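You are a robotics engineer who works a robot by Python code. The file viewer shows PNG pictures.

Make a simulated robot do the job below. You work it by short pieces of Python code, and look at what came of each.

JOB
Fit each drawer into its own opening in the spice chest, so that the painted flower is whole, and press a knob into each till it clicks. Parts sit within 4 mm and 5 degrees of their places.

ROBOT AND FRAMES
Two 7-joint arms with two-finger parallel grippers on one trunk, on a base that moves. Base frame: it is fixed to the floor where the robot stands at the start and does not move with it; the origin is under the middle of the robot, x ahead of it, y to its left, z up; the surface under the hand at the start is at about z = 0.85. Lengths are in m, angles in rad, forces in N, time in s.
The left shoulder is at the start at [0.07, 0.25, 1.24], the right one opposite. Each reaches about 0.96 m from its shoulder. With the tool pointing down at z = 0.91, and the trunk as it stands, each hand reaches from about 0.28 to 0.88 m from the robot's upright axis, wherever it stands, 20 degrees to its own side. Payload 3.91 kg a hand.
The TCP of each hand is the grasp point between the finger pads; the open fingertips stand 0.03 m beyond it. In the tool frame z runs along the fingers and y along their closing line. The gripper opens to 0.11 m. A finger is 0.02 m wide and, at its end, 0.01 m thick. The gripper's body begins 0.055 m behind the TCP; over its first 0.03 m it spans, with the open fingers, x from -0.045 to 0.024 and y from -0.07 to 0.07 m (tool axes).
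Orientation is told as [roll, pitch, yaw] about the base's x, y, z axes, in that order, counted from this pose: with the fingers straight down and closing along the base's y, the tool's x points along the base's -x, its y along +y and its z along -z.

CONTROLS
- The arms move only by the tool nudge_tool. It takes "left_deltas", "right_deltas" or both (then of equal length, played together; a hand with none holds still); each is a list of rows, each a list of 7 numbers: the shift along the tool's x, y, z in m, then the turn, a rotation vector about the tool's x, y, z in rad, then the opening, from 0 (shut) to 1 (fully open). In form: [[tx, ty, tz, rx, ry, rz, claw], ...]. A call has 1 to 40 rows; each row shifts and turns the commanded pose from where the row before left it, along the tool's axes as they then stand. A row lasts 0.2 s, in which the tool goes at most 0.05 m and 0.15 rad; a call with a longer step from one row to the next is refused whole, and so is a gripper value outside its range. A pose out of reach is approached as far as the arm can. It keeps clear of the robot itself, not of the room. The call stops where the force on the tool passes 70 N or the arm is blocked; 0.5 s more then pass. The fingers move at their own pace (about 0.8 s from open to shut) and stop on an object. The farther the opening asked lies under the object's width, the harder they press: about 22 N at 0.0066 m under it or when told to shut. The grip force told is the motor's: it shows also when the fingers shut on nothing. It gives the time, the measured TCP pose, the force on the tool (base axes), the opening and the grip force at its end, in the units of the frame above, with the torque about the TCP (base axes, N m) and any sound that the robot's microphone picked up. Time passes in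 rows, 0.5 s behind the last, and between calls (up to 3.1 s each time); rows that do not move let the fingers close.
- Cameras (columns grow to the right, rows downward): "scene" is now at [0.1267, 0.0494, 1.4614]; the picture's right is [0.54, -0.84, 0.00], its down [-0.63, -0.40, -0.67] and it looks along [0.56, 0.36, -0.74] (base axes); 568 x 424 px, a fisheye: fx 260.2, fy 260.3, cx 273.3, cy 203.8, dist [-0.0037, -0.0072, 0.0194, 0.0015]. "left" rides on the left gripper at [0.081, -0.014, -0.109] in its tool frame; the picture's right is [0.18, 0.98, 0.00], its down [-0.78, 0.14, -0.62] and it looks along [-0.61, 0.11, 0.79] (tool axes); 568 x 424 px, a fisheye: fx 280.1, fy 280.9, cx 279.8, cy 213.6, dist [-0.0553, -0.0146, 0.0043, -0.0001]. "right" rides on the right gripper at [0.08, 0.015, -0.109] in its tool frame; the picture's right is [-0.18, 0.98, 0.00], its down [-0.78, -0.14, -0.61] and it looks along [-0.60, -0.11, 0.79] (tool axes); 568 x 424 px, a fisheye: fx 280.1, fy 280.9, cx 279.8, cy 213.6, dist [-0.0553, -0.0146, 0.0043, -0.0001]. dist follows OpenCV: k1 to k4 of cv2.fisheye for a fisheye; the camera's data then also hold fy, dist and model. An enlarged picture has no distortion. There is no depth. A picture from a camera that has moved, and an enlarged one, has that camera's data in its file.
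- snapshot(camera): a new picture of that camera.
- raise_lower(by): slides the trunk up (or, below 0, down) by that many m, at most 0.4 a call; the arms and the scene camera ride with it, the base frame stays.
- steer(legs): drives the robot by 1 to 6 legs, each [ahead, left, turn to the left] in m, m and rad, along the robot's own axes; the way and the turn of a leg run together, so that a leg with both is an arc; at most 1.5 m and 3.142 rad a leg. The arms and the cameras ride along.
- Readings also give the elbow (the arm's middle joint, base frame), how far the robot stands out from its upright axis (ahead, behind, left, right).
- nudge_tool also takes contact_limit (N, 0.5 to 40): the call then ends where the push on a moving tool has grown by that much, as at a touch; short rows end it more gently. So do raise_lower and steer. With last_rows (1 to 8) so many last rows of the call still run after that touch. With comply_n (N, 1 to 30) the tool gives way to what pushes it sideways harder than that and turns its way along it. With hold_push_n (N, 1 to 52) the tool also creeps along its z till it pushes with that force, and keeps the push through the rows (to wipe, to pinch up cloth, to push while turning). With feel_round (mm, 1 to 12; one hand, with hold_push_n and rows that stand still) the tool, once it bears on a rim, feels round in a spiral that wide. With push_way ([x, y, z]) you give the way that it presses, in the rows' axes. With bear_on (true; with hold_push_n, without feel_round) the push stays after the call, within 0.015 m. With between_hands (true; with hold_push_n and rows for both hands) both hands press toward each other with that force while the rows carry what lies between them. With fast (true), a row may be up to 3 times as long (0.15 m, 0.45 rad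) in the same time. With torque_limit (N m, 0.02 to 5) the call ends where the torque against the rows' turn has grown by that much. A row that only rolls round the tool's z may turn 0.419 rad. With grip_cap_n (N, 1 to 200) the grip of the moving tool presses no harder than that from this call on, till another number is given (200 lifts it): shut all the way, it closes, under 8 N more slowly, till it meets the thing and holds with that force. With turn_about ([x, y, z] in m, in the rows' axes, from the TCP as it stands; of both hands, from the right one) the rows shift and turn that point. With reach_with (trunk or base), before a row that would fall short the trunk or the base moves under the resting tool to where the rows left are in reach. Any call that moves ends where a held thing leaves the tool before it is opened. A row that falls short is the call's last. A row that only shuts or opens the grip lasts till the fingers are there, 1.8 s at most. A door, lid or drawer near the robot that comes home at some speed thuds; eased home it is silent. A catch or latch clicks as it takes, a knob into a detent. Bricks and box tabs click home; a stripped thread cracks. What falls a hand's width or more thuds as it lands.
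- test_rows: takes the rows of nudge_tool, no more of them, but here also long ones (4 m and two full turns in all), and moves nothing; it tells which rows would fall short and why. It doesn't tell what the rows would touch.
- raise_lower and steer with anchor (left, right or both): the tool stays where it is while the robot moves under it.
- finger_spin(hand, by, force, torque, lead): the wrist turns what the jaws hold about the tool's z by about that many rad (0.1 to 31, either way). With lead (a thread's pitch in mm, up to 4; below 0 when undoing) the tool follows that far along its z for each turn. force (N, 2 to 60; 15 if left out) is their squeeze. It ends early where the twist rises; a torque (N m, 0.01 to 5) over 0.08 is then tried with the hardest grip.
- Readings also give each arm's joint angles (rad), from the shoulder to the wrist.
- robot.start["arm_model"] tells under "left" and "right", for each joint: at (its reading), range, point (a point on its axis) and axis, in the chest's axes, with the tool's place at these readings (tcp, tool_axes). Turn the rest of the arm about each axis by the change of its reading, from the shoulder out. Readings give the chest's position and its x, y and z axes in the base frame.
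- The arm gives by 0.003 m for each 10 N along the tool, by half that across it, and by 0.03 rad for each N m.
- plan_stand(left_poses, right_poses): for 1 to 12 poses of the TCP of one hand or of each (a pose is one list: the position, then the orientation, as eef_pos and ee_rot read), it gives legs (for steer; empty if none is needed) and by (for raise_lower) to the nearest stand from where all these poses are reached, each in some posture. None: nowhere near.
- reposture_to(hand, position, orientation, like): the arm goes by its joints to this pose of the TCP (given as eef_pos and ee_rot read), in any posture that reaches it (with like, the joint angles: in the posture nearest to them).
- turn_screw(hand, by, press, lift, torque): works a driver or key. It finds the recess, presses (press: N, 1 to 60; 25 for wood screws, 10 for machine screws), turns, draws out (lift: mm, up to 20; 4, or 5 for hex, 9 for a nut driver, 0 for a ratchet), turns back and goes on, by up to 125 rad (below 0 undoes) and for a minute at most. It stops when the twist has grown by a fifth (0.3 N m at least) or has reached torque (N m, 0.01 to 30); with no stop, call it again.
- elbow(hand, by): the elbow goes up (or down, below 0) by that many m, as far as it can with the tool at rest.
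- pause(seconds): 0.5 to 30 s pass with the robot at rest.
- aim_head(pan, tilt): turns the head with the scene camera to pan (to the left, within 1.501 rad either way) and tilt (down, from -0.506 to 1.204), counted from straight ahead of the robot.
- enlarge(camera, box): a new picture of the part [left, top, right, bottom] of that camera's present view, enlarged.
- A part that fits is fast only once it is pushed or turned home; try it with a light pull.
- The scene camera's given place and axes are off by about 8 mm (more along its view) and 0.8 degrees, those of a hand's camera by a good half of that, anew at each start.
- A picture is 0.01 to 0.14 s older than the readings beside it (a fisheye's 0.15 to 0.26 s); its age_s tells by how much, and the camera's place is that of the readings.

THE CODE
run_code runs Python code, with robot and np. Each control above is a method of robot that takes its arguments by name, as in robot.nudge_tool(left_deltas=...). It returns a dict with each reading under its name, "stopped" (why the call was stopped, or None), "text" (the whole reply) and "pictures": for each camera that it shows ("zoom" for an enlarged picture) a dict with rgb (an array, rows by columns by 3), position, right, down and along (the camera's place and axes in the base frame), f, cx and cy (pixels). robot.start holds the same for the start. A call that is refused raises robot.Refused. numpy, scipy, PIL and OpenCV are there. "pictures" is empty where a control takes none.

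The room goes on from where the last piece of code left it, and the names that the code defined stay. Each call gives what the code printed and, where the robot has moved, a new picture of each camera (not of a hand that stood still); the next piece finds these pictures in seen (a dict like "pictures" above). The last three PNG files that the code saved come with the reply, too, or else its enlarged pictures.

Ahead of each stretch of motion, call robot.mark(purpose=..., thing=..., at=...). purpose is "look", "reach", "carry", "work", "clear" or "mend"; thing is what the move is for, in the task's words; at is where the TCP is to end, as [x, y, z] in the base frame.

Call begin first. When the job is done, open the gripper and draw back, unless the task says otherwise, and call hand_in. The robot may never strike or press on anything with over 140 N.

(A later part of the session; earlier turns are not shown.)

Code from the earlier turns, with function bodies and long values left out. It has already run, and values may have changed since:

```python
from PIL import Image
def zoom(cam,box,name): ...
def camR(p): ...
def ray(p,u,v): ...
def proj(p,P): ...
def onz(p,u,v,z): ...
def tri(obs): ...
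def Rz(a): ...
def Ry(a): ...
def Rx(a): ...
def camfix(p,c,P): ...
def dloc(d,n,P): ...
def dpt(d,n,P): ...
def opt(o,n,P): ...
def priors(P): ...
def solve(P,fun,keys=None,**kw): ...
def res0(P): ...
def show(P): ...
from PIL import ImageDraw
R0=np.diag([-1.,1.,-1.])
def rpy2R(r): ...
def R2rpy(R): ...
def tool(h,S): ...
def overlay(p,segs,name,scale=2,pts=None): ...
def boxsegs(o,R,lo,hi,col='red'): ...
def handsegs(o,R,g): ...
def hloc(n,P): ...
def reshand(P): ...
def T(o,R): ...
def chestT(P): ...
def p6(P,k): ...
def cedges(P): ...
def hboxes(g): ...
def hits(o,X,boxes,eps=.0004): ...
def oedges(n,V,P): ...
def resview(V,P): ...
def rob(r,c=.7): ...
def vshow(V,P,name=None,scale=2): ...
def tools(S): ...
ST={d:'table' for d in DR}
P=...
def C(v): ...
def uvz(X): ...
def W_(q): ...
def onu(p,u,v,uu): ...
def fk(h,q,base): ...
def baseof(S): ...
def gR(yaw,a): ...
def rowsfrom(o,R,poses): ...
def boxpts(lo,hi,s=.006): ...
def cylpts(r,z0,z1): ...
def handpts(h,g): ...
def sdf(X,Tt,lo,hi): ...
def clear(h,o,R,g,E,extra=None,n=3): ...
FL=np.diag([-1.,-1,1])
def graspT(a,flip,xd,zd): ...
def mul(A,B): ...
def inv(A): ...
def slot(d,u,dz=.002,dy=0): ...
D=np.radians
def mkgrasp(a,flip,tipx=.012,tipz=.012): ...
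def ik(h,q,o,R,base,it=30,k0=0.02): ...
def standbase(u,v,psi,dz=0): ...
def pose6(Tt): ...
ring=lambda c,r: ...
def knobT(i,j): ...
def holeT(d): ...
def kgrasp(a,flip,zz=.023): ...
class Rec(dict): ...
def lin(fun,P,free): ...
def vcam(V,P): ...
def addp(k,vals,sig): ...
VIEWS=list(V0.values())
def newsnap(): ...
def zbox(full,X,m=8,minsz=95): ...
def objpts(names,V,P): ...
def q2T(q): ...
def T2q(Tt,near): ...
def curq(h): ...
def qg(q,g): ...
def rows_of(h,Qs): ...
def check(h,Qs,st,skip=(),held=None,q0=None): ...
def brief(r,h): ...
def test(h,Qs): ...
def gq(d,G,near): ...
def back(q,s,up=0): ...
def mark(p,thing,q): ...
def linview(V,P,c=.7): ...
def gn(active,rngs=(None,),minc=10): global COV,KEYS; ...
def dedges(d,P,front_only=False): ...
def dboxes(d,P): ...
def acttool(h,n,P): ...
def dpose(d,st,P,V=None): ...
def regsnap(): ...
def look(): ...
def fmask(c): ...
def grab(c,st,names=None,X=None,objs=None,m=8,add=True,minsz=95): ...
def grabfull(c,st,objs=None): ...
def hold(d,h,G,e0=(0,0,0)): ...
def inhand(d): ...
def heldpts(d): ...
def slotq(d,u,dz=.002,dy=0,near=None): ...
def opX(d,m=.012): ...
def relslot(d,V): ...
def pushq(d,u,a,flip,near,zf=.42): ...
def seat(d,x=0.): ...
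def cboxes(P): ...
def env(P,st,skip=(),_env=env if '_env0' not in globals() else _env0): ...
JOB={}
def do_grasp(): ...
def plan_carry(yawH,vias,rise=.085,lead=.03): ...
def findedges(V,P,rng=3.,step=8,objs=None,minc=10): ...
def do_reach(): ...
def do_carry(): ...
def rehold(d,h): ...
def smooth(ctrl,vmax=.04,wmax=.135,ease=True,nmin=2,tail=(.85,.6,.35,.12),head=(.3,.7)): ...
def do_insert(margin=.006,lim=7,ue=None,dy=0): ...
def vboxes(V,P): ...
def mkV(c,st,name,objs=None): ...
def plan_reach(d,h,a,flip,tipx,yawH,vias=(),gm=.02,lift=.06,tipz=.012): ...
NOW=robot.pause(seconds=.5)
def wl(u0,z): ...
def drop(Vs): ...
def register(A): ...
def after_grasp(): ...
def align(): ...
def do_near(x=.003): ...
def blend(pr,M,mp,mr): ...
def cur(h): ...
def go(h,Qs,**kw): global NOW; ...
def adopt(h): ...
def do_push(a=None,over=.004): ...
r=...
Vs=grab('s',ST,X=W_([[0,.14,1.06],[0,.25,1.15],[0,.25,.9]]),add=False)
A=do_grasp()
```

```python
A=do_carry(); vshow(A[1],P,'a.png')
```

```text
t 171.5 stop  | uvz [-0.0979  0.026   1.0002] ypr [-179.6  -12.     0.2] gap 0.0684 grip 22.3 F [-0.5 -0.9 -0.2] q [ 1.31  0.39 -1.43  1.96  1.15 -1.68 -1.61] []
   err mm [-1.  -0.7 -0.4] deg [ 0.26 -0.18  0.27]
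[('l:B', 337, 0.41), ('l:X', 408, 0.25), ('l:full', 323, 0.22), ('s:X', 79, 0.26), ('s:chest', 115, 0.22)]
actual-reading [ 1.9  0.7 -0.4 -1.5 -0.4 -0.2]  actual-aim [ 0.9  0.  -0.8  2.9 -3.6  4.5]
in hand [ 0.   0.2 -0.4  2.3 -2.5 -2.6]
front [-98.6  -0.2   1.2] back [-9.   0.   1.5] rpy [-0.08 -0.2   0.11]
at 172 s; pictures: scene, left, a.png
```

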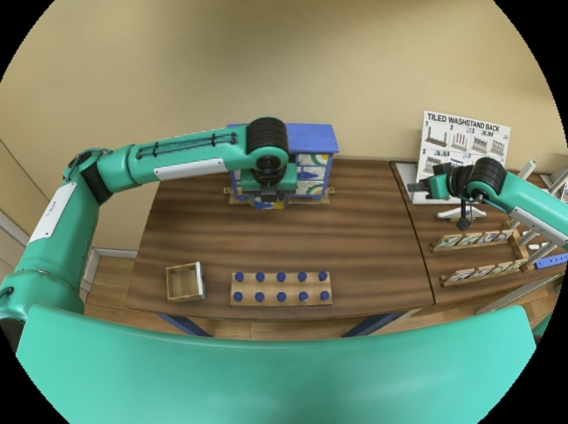

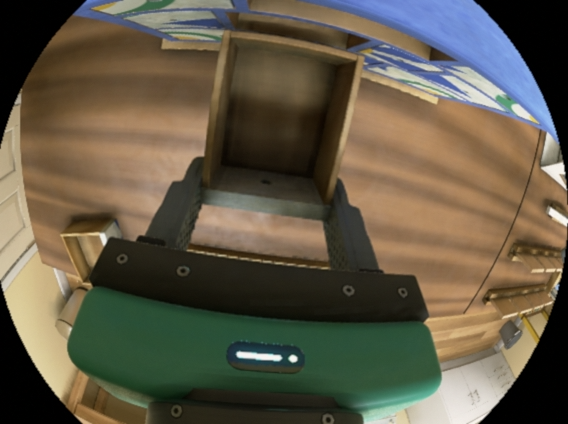

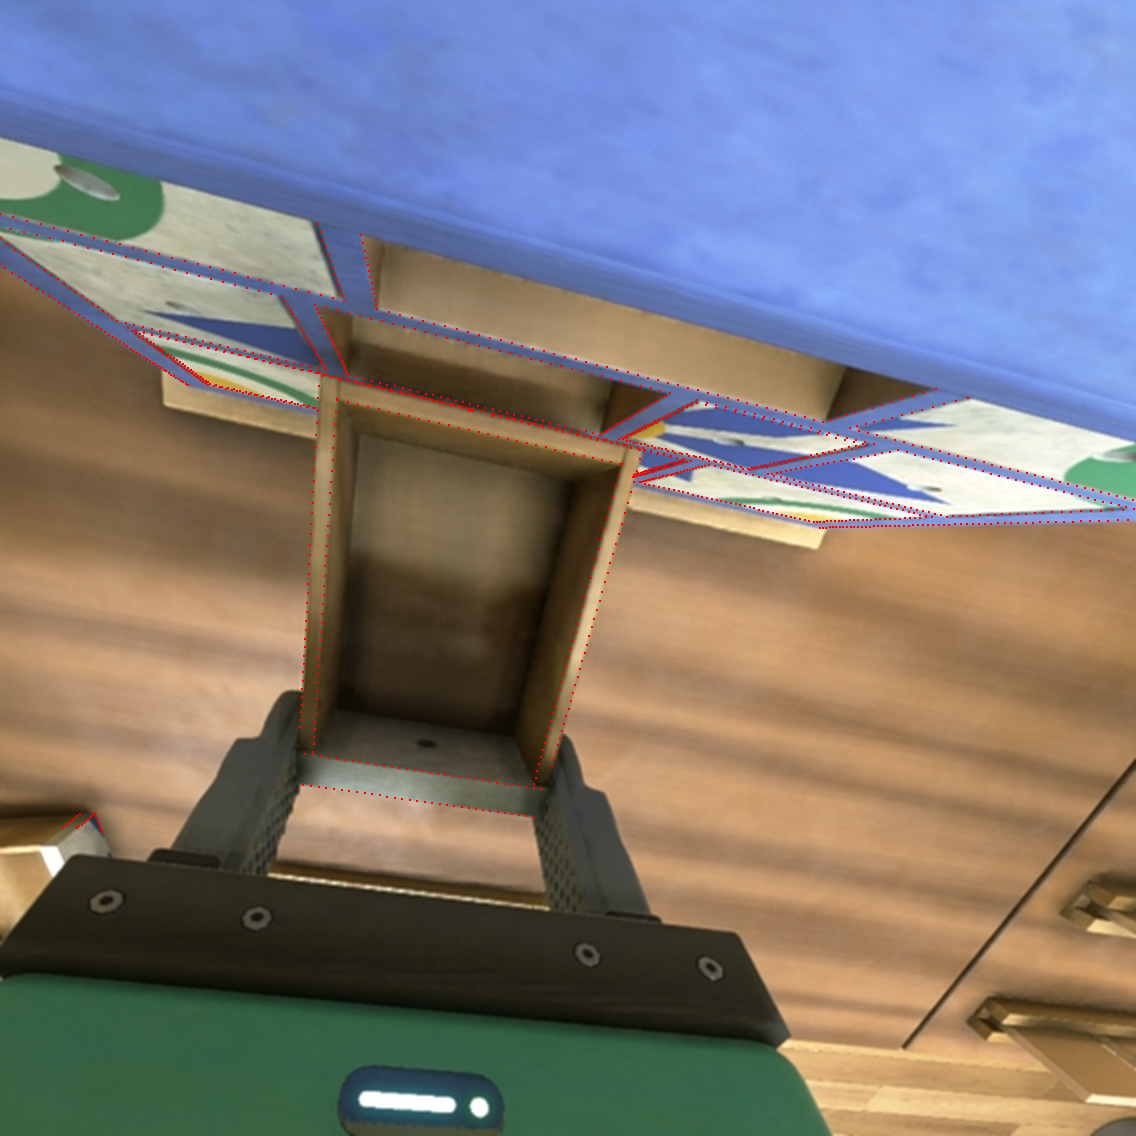

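```python
r=do_insert(ue=-.030)
if not r['stopped']:
    r=do_push(30)
    plan_reach('D','left',30,1,.012,-77,[(-.10,.04,.995,.1),(-.24,.18,.99,.85)],gm=.02,lift=.05); print(np.array(JOB['Qs'])[:,:5])
```

```text
ue -0.03 [(4.8, 'body', 'top', 1)]
t 175.3 stop  | uvz [-0.0284  0.0266  0.9988] ypr [-179.6  -12.     0.2] gap 0.0684 grip 22.2 F [-0.9 -0.3  2.5] q [ 1.34  0.36 -1.42  1.75  1.16 -1.62 -1.78] []
   err mm [-1.2 -0.2 -1.1] deg [ 0.21 -0.17  0.09]
[(5.0, 'body', 'top', 0), (5.6, 'fing', 'B', 4)]
[(-0.4, 'fing', 'chest'), (13.9, 'fing', 'E'), (14.4, 'fing', 'A'), (17.2, 'fing', 'F')]
t 177.5 stop  | uvz [-0.0601  0.0275  0.9933] ypr [-180.1  -30.     0.2] gap 0.0305 grip 0.0 F [-0.5 -0.1 -0.1] q [ 1.32  0.4  -1.53  1.99  0.81 -1.62 -1.57] []
   err mm [-0.9  0.6  0.4] deg [-0.13 -0.02  0.17]
t 180.5 stop stopped in row 11 (left hand): the force on the tool changed by as much as  | uvz [-0.0243  0.0262  0.9935] ypr [-180.1  -29.7    0.1] gap 0.0305 grip 0.0 F [-0.7 -1.   0. ] q [ 1.33  0.39 -1.52  1.89  0.83 -1.56 -1.65] []
   err mm [-5.1 -0.7  0.6] deg [-0.07  0.26  0.11]
17 rows [(22.7, 'fing', 'B', 0), (23.3, 'fing', 'D', 15), (93.3, 'fing', 'k04', 6), (101.2, 'fing', 'chest', 4)]
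 grasp [(31.6, 'motor', 'k04'), (42.1, 'motor', 'k14'), (45.1, 'body', 'k14')]
every row is in reach
[[-0.0358  0.0287  0.9936 -3.112  -0.5227]
 [-0.0609  0.0363  0.9939 -3.0249 -0.5227]
 [-0.0886  0.0486  0.994  -2.8947 -0.5228]
 [-0.1106  0.0613  0.9939 -2.7645 -0.5228]
 [-0.1293  0.0744  0.9936 -2.6343 -0.5229]
 [-0.1458  0.0876  0.9932 -2.504  -0.523 ]
 [-0.1608  0.101   0.9928 -2.3738 -0.5231]
 [-0.1745  0.1145  0.9923 -2.2436 -0.5231]
 [-0.1877  0.1277  0.9909 -2.1133 -0.5232]
 [-0.2006  0.1405  0.9883 -1.9831 -0.5233]
 [-0.213   0.1527  0.9842 -1.8529 -0.5233]
 [-0.2247  0.1642  0.9781 -1.7226 -0.5234]
 [-0.2356  0.1747  0.9692 -1.5924 -0.5235]
 [-0.2438  0.1826  0.9584 -1.4817 -0.5235]
 [-0.2488  0.1871  0.9481 -1.4036 -0.5236]
 [-0.2512  0.1893  0.9406 -1.358  -0.5236]
 [-0.2519  0.1899  0.9377 -1.3424 -0.5236]]
at 180 s; pictures: scene, left, a.png
```

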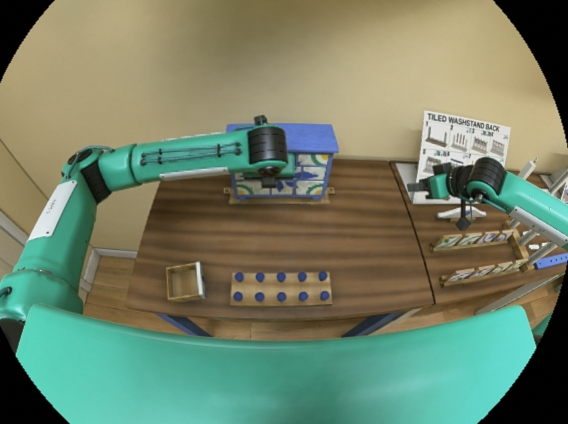

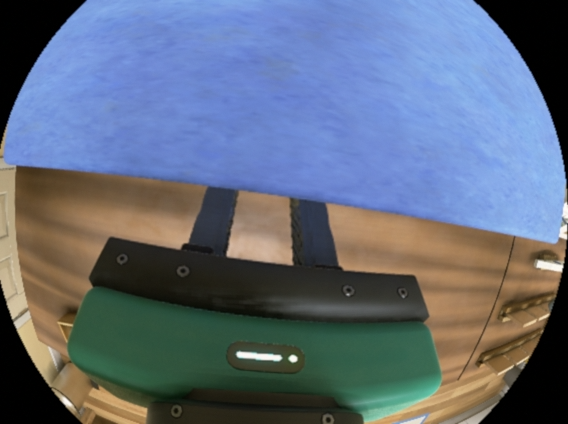

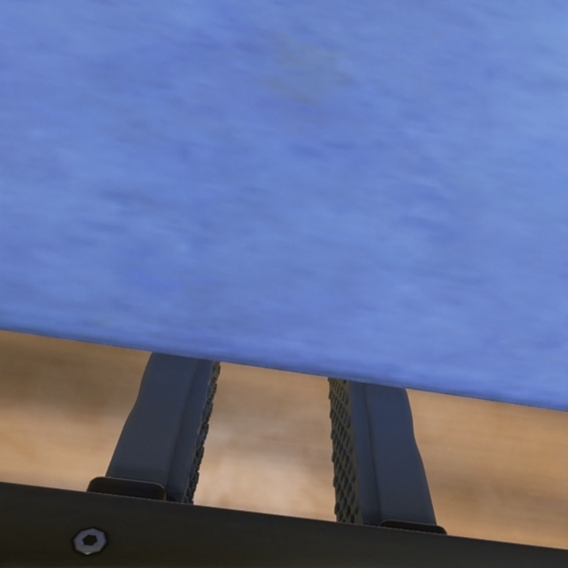

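```python
plan_reach('D','left',27,1,.012,-77,[(-.10,.04,.995,.1),(-.24,.18,.99,.85)],gm=.02,lift=.05)
A=do_reach(); vshow(A[1],P,'a.png')
```

```text
17 rows [(22.8, 'fing', 'B', 0), (23.8, 'fing', 'D', 15), (91.2, 'fing', 'k04', 6), (101.5, 'fing', 'chest', 4)]
 grasp [(36.4, 'motor', 'k04'), (45.5, 'motor', 'k14'), (49.4, 'body', 'k14')]
every row is in reach
t 184.3 stop  | uvz [-0.2498  0.1925  0.9375] ypr [-76.8 -26.9   0.1] gap 0.1055 grip 0.1 F [ 1.  -0.7  0.7] q [ 1.57  0.55 -2.    2.26  1.47 -1.67  0.42] []
   err mm [ 2.5  1.3 -0.9] deg [0.09 0.13 0.11]
[('l:D', 120, 0.48), ('l:full', 165, 0.37)]
actual-reading [-0.3  0.8  0.3  0.7 -1.8  0.3]  actual-aim [ 2.1  2.1 -0.7  2.2  0.5  2.3]
at 184 s; pictures: scene, left, a.png
```

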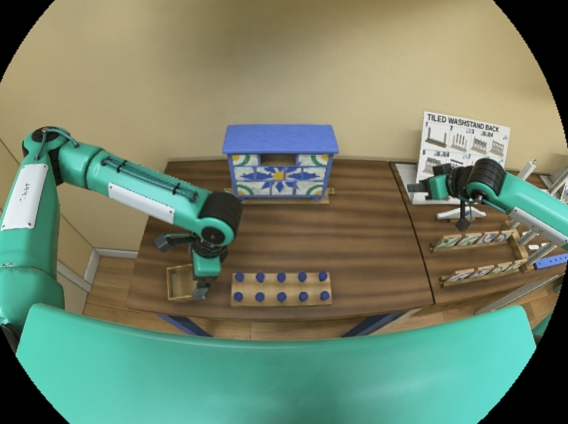

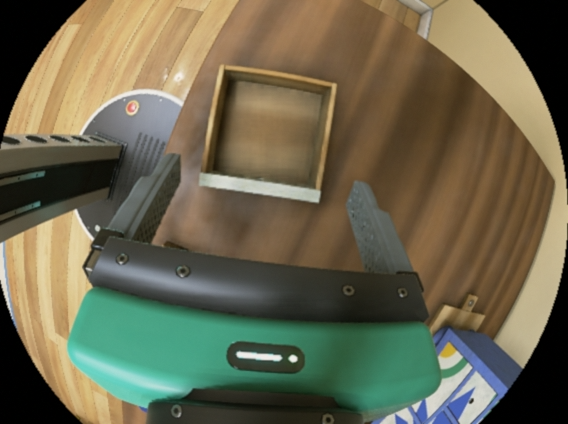

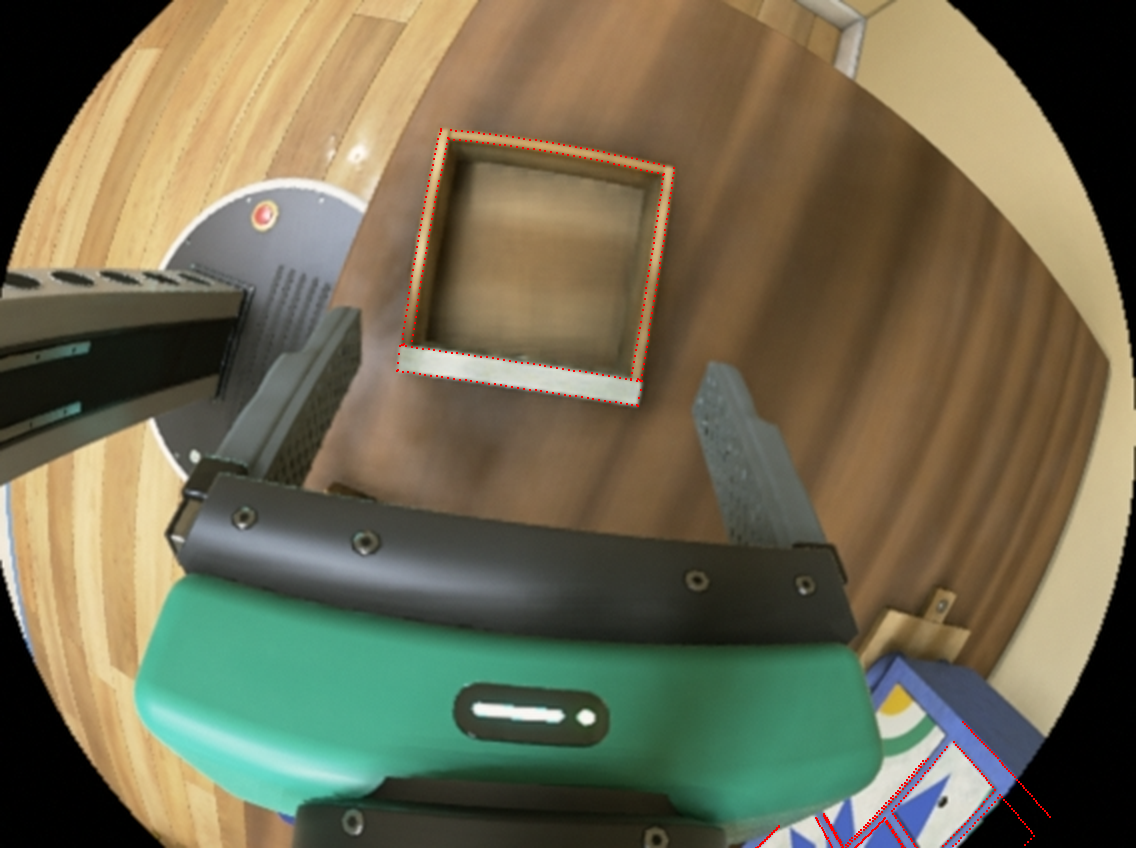

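```python
A=do_grasp(); assert abs(NOW['left_finger_gap']-P['DW'])<.003
plan_carry(-180,[(-.17,.05,1.03,.8)],rise=.085,lead=.025)
c=check('left',JOB['Qs'],ST,['table'],heldpts('D')); assert c[0][0]>6
A=do_carry(); vshow(A[1],P,'a.png')
```

```text
[(9.5, 'fing', 'D', 2)]
t 186.7 stop  | uvz [-0.2525  0.1911  0.8896] ypr [-77.1 -27.4  -0.1] gap 0.0862 grip 21.8 F [-0.9  0.  -0.1] q [ 1.48  0.52 -2.05  2.2   1.38 -1.63  0.42] []
   err mm [-0.3 -0.2  1.2] deg [-0.19 -0.39 -0.11]
[('l:D', 112, 0.5), ('l:full', 144, 0.2), ('s:D', 74, 0.16), ('s:chest', 414, 0.3)]
actual-reading [ 0.2  1.2 -0.4  1.6  0.6  1.3]  actual-aim [-0.1  1.   0.8 -1.7 -6.1 -0.7]
in hand [-0.5  0.2 -0.7 -2.4  5.6 -2.2]
18 rows [(8.9, 'held', 'top', 17), (42.4, 'motor', 'k04', 0), (66.9, 'held', 'board', 1), (69.7, 'held', 'k14', 2)]
every row is in reach
t 190.8 stop  | uvz [-0.102   0.0047  1.0469] ypr [-179.7  -27.3   -0.2] gap 0.0862 grip 22.2 F [-0.1 -0.2 -0.7] q [ 1.82  0.28 -1.88  2.06  1.2  -1.37 -1.28] []
   err mm [-1.  -1.  -0.7] deg [ 0.28 -0.01 -0.08]
[('l:D', 252, 0.44), ('l:X', 294, 0.28), ('l:full', 256, 0.25), ('s:X', 78, 0.21), ('s:chest', 72, 0.23)]
actual-reading [ 1.9 -0.9 -0.1 -0.8 -1.3  0.7]  actual-aim [ 0.9 -1.8 -0.8  4.  -1.4 -0.7]
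in hand [-0.5  0.1 -0.8 -2.3  6.  -2.3]
front [-98.7  -1.9   1.3] back [-9.1 -1.5  1.4] rpy [ 0.04 -0.06  0.24]
at 191 s; pictures: scene, left, a.png
```

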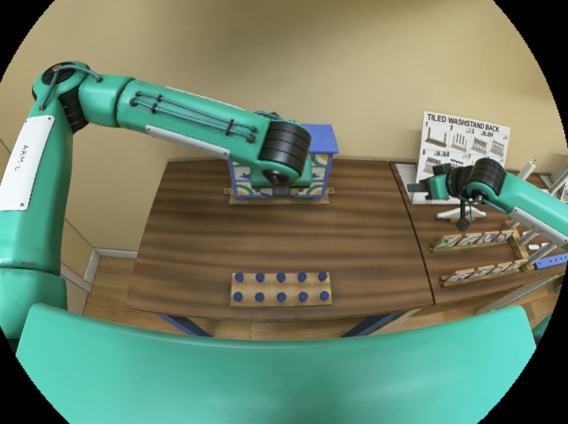

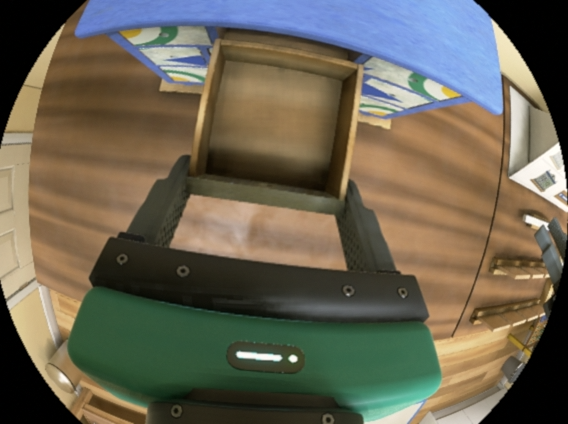

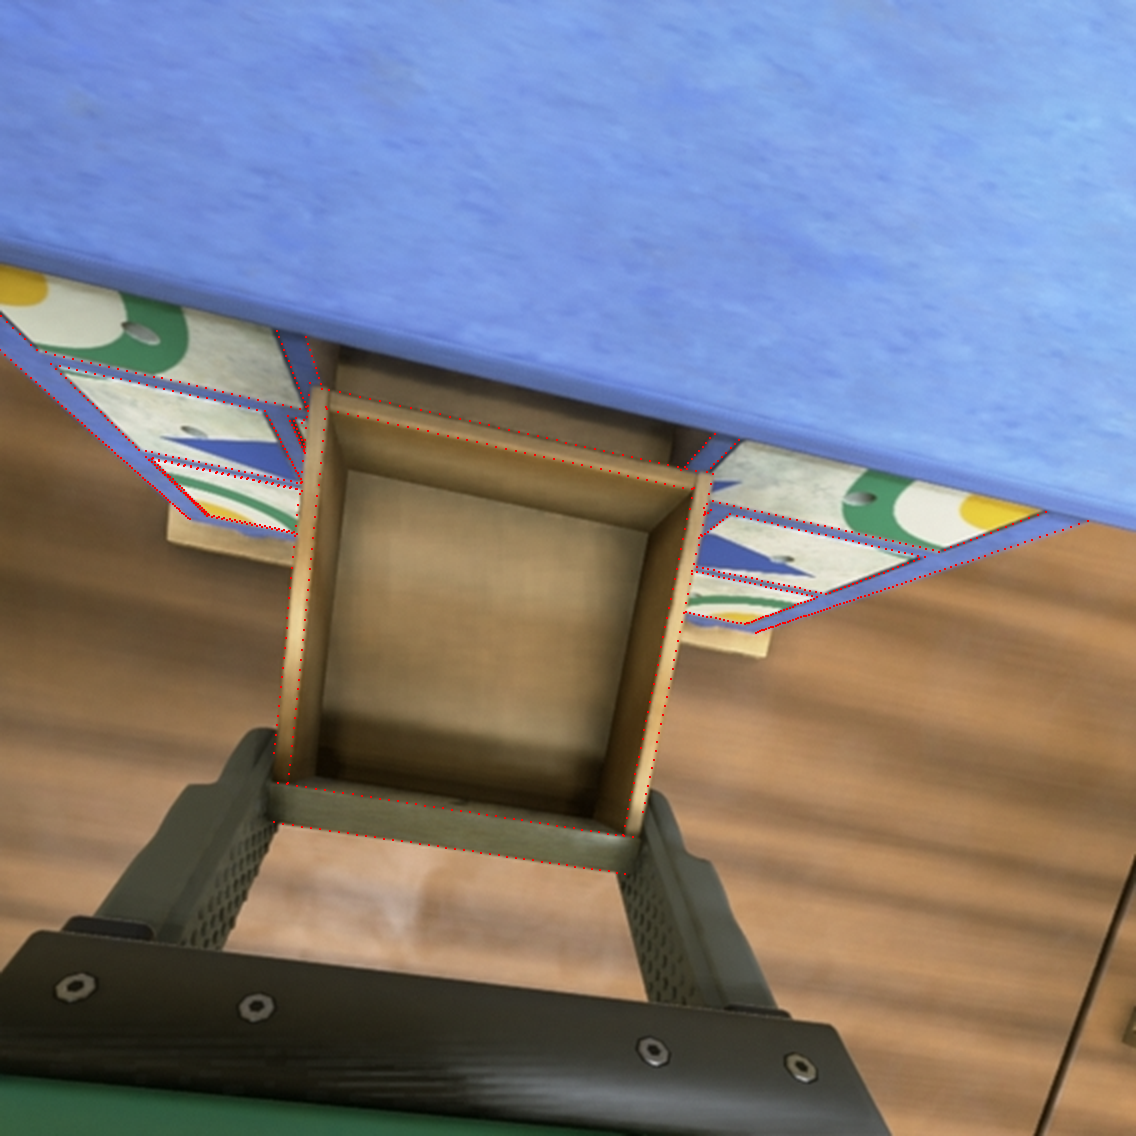

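```python
A=do_near(.003)
o,R=mul(inv(slot('D',0,0)),dpose('D',ST['D'],P,A[0])); b=o+R@[P['L'],0,0]
if abs(b[1])<.0009:
    r=do_insert()
    if not r['stopped']: r=do_push(32)
```

```text
t 191.9 stop  | uvz [-0.0937  0.0063  1.0487] ypr [-180.2  -27.3   -0.3] gap 0.0862 grip 21.8 F [ 0.3 -0.2 -0.6] q [ 1.82  0.29 -1.88  2.04  1.2  -1.36 -1.31] []
   err mm [0.2 0.6 0.8] deg [-0.3   0.07 -0.2 ]
[('l:D', 234, 0.46), ('l:X', 270, 0.27), ('l:full', 232, 0.27), ('s:X', 96, 0.25), ('s:chest', 84, 0.23)]
actual-reading [-0.1 -0.7 -0.7 -0.5 -1.5  0.5]  actual-aim [ 0.1 -0.1  0.1 -5.8 -0.2 -3. ]
in hand [-0.6  0.1 -0.8 -2.   5.6 -2.5]
front [-92.6  -0.    2.4] back [-2.9 -0.4  2.5] rpy [ 0.17 -0.04 -0.27]
ue -0.02739870817057665 [(5.9, 'fing', 'chest', 1)]
t 195.6 stop  | uvz [-0.028   0.0051  1.048 ] ypr [-180.1  -27.3   -0.3] gap 0.0862 grip 21.0 F [ 0.2  1.5 -0.9] q [ 1.79  0.29 -1.88  1.86  1.22 -1.3  -1.47] []
   err mm [ 0.6 -0.7  1.1] deg [-0.15  0.05 -0.16]
[(5.6, 'fing', 'D', 3), (5.8, 'fing', 'chest', 0)]
[(-0.4, 'fing', 'chest'), (7.9, 'fing', 'top'), (14.5, 'fing', 'F'), (14.5, 'fing', 'J')]
t 197.5 stop  | uvz [-0.0577  0.0065  1.0424] ypr [-179.8  -31.8    0. ] gap 0.0488 grip 0.1 F [-0.1  0.3 -0.3] q [ 1.81  0.28 -1.91  1.98  1.11 -1.32 -1.32] []
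   err mm [-0.3  0.6  0.9] deg [0.22 0.2  0.  ]
t 200.4 stop stopped in row 11 (left hand): the force on the tool changed by as much as  | uvz [-0.0253  0.006   1.0434] ypr [-180.1  -31.5   -0.1] gap 0.0488 grip 0.1 F [-0.6 -0.5 -0.3] q [ 1.8   0.29 -1.91  1.88  1.12 -1.28 -1.41] []
   err mm [-5.4  0.1  1.9] deg [-0.07  0.49 -0.06]
at 200 s; pictures: scene, left, a.png
```

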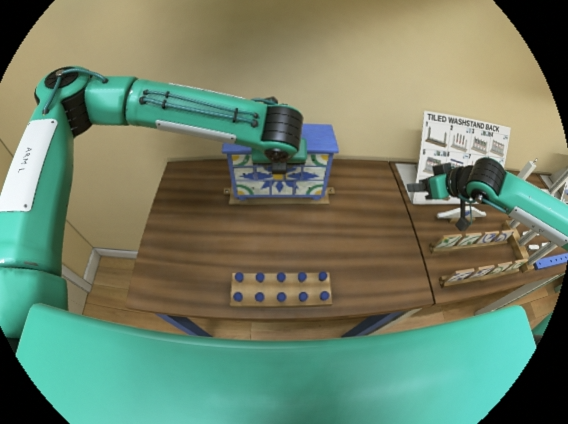

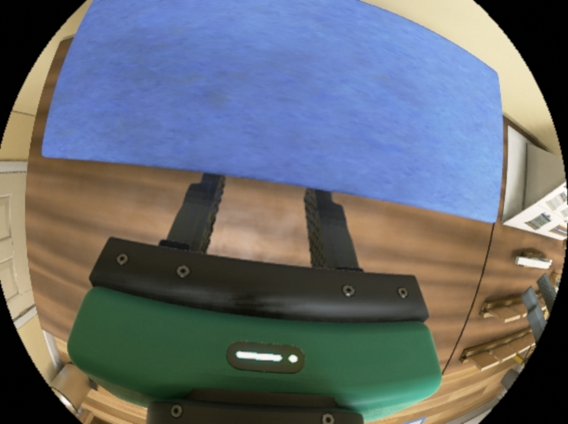

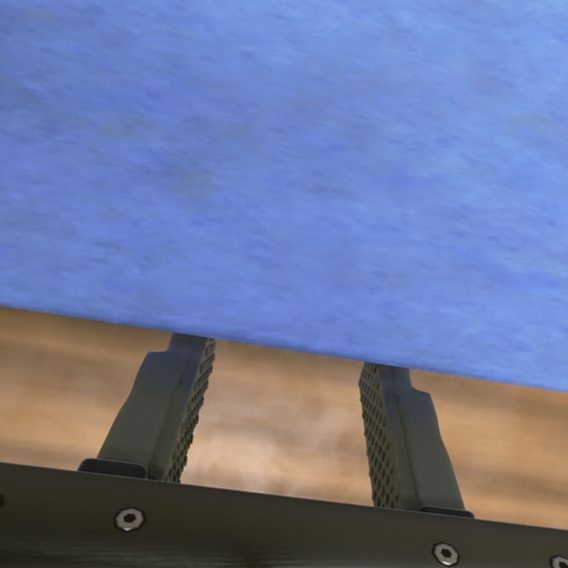

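```python
Vk=grab('s',ST,X=W_([[-.24,-.11,.88],[-.3,.0,.86]]),add=False); Vk2=grab('s',ST,X=W_([[-.24,.11,.88],[-.3,.0,.86]]),add=False)
def circ(c,R,r,n=40): 
    a=np.linspace(0,2*np.pi,n+1); return c+r*(np.outer(np.cos(a),R[:,1])+np.outer(np.sin(a),R[:,2]))
def drawlathe(p,Tts,prof,name=None,crop=None,scale=3):
    im=Image.fromarray(p['rgb']); x0,y0=0,0
    if crop: im=im.crop(crop); x0,y0=crop[:2]
    im=im.resize((im.width*scale,im.height*scale),Image.BICUBIC); dr=ImageDraw.Draw(im)
    for o,R in Tts:
        for x,r in prof:
            for u,v in (proj(p,circ(o+R[:,0]*x,R,r,36))-[x0,y0]+.5)*scale-.5: dr.rectangle([u-.5,v-.5,u+.5,v+.5],fill='red')
    if name: im.save(name)
    return im
def kT(i,j,z=.8615): return mul(chestT(P),(np.array([-.245-.05*i,-.1+.05*j,z]),Ry(np.pi/2)))   # origin at the shoulder, x along the peg
print(P['zt'])
prof=[(0,.007),(-.012,.009),(-.018,.011),(-.021,.0065)]
Vg=[V for V in VIEWS if V.get('name')=='r:G']; print(len(Vg))
drawlathe(vcam(Vg[1],P),[kT(0,0)],prof,'a.png',(60,0,240,140),6)
Vf_=[V for V in VIEWS if V.get('name')=='rfull'][0]
drawlathe(vcam(Vf_,P),[kT(0,0),kT(1,0),kT(0,1)],prof,'b.png',(160,0,290,70),8)
drawlathe(vcam(Vk,P),[kT(i,j) for i in (0,1) for j in range(3)],prof,'c.png',None,2)
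```

```text
0.8497615469659641
4
at 200 s; pictures: a.png, b.png, c.png
```

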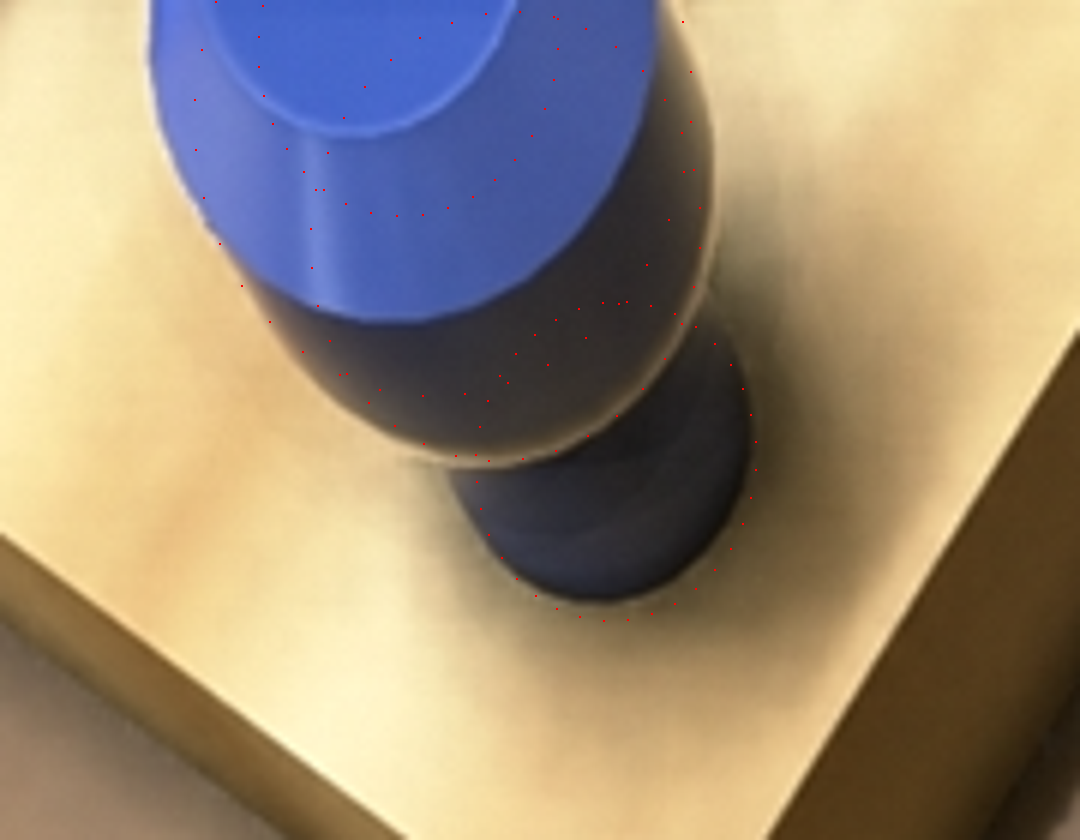

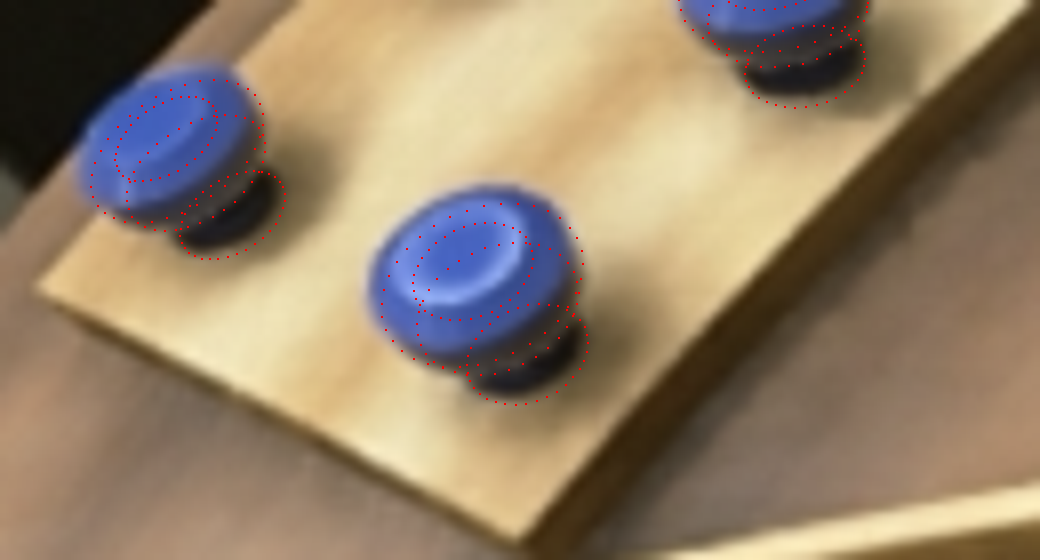

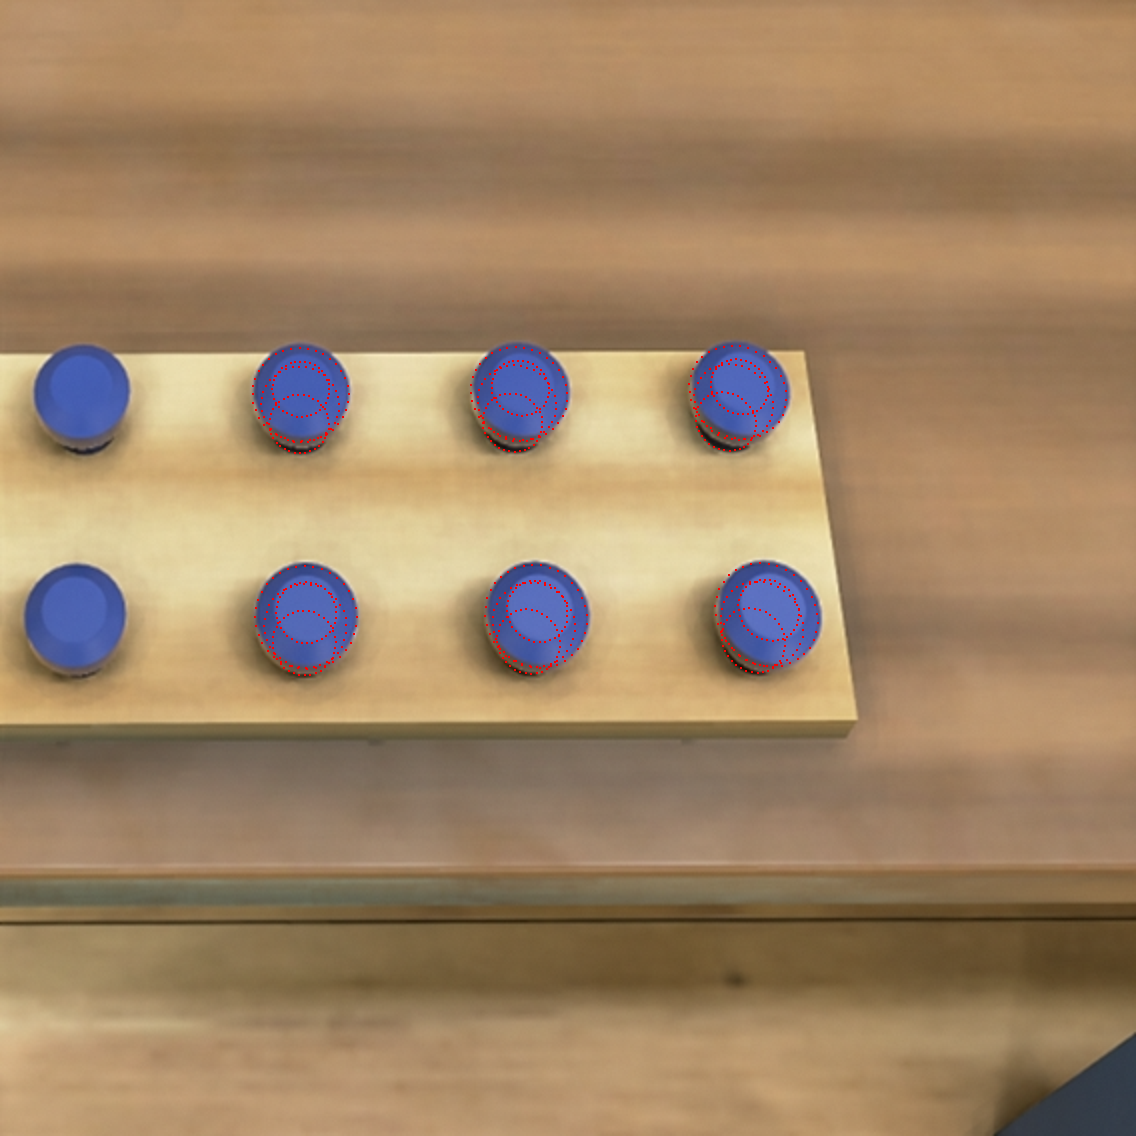

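```python
h='left'
RIM=-.019
def kG(a=60,zz=.0235):
    R=Ry(-D(a))@R0@FL; return np.array([RIM,0,0])-R[:,2]*zz,R
def kT(i,j): return mul(chestT(P),(np.array([-.245-.05*i,-.1+.05*j,.862]),Ry(np.pi/2)))
def holeT(d,x=0.): return mul(dpose(d,('chest',),P),(np.array([x,0,P[d+'H']/2]),np.eye(3)))
KG=kG(); INK={}
def env(P,st,skip=(),_e=env):
    E=_e(P,st,())
    for k in list(E):
        if k[0]=='k' and len(k)==3: c,lo,hi=E[k]; E[k]=(c,lo,[hi[0],hi[1],.8855])
    for d in INK: E['n'+d]=(holeT(d),[-.0235,-.011,-.011],[0,.011,.011])
    return {k:v for k,v in E.items() if k not in skip}
def kq(i,j): return T2q(mul(kT(i,j),KG),D(-180))
def hq(d,x,G=None): return T2q(mul(holeT(d,x),G or KG),D(-180))
print(kq(0,2),hq('D',0))
print(clear(h,*q2T(kq(0,2)),.034,env(P,ST,['k02'])),clear(h,*q2T(kq(1,2)),.034,env(P,ST,['k12'])),clear(h,*q2T(hq('I',0)),.034,env(P,ST)),clear(h,*q2T(hq('D',0)),.034,env(P,ST)))
g0=.036; q0=curq(h); pre=back(kq(0,2),0,.035)
Qs=smooth([qg(q0,NOW['left_finger_gap']),qg(q0+[-.08,0,0,0,.1,0],g0),qg(pre+[.02,0,.05,0,-.1,0],g0),qg(pre,g0)]); print(len(Qs),check(h,Qs[1:],ST,q0=Qs[0]))
print(test(h,Qs+[qg(kq(0,2),g0),qg(pre,g0),qg(hq('D',-.04),g0),qg(hq('D',0),g0)]))
for ij,d in [((0,4),'F'),((1,4),'C'),((0,0),'J'),((1,0),'H')]:
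    p1=back(kq(*ij),0,.035); print(ij,d,test(h,[Qs[5],Qs[-1],qg(p1,g0),qg(kq(*ij),g0),qg(p1,g0),qg((p1+hq(d,-.04))/2,g0),qg(hq(d,-.04),g0),qg(hq(d,0),g0)]),clear(h,*q2T(hq(d,-.04)),g0,dict(r=(tool('right',NOW),[-.05,-.07,-.25],[.12,.07,.03])),n=1))
```

```text
[-0.2332 -0.      0.9014 -3.1416  0.5236  0.    ] [-0.0394  0.0059  1.0358 -3.1416 -1.0472  0.    ]
[(7.6, 'fing', 'k01'), (7.6, 'fing', 'k03'), (10.4, 'fing', 'board')] [(7.6, 'fing', 'k11'), (7.6, 'fing', 'k13'), (10.4, 'fing', 'board')] [(8.2, 'fing', 'chest'), (8.4, 'fing', 'I'), (12.6, 'fing', 'C')] [(8.4, 'fing', 'D'), (8.4, 'fing', 'chest'), (19.7, 'fing', 'top')]
12 [(21.1, 'fing', 'k02', 10), (27.2, 'fing', 'D', 0), (37.2, 'cam', 'top', 7)]
every row is in reach
(0, 4) F every row is in reach [(301.9, 'body', 'r')]
(1, 4) C every row is in reach [(293.9, 'body', 'r')]
(0, 0) J every row is in reach [(136.5, 'body', 'r')]
(1, 0) H every row is in reach [(143.2, 'body', 'r')]
at 200 s; pictures: scene
```

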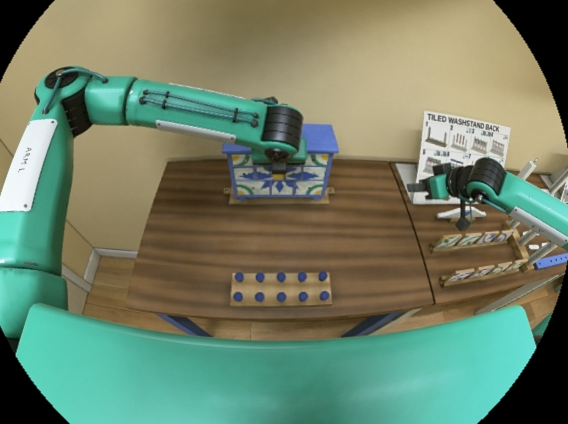

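```python
KG=kG(60,.0205); g0=.035
pre=back(kq(0,2),0,.032)
Qs=smooth([qg(q0,NOW['left_finger_gap']),qg(q0+[-.09,0,0,0,.1,0],g0),qg(pre+[.01,0,.05,0,-.1,0],g0),qg(pre,g0)]); print(len(Qs),check(h,Qs[1:],ST,q0=Qs[0]))
mark('reach','knob for the top middle drawer',kq(0,2)); go(h,Qs+Qs[-1:]*2); look()
def kX(Tt): o,R=Tt; return o+np.array([[x,y,z] for x in (-.025,.012) for y in (-.015,.015) for z in (-.015,.015)])@R.T
V1=grab('l',ST,X=kX(kT(0,2)),add=False); V2=grab('s',ST,X=kX(kT(0,2)),add=False); V3=grab('s',ST,['chest'],add=False)
prof=[(0,.0065),(-.012,.0093),(-.019,.011),(-.023,.007)]
drawlathe(vcam(V1,P),[kT(0,2),kT(1,2)],prof,'a.png',None,2); Image.fromarray(V2['pic']['rgb']).save('b.png'); Image.fromarray(V3['pic']['rgb']).save('c.png')
```

```text
12 [(15.7, 'fing', 'k02', 10), (27.5, 'fing', 'D', 0), (45.3, 'cam', 'top', 6)]
t 203.5 stop  | uvz [-0.2323 -0.0003  0.9295] ypr [-180.    29.9   -0.3] gap 0.0359 grip 0.0 F [-0.5 -0.6 -0.2] q [ 1.44  0.29 -1.81  1.84  1.91 -1.35 -1.66] []
   err mm [ 2.4 -0.3 -1.3] deg [-0.01 -0.09 -0.29]
at 204 s; pictures: scene, left, a.png, b.png, c.png
```

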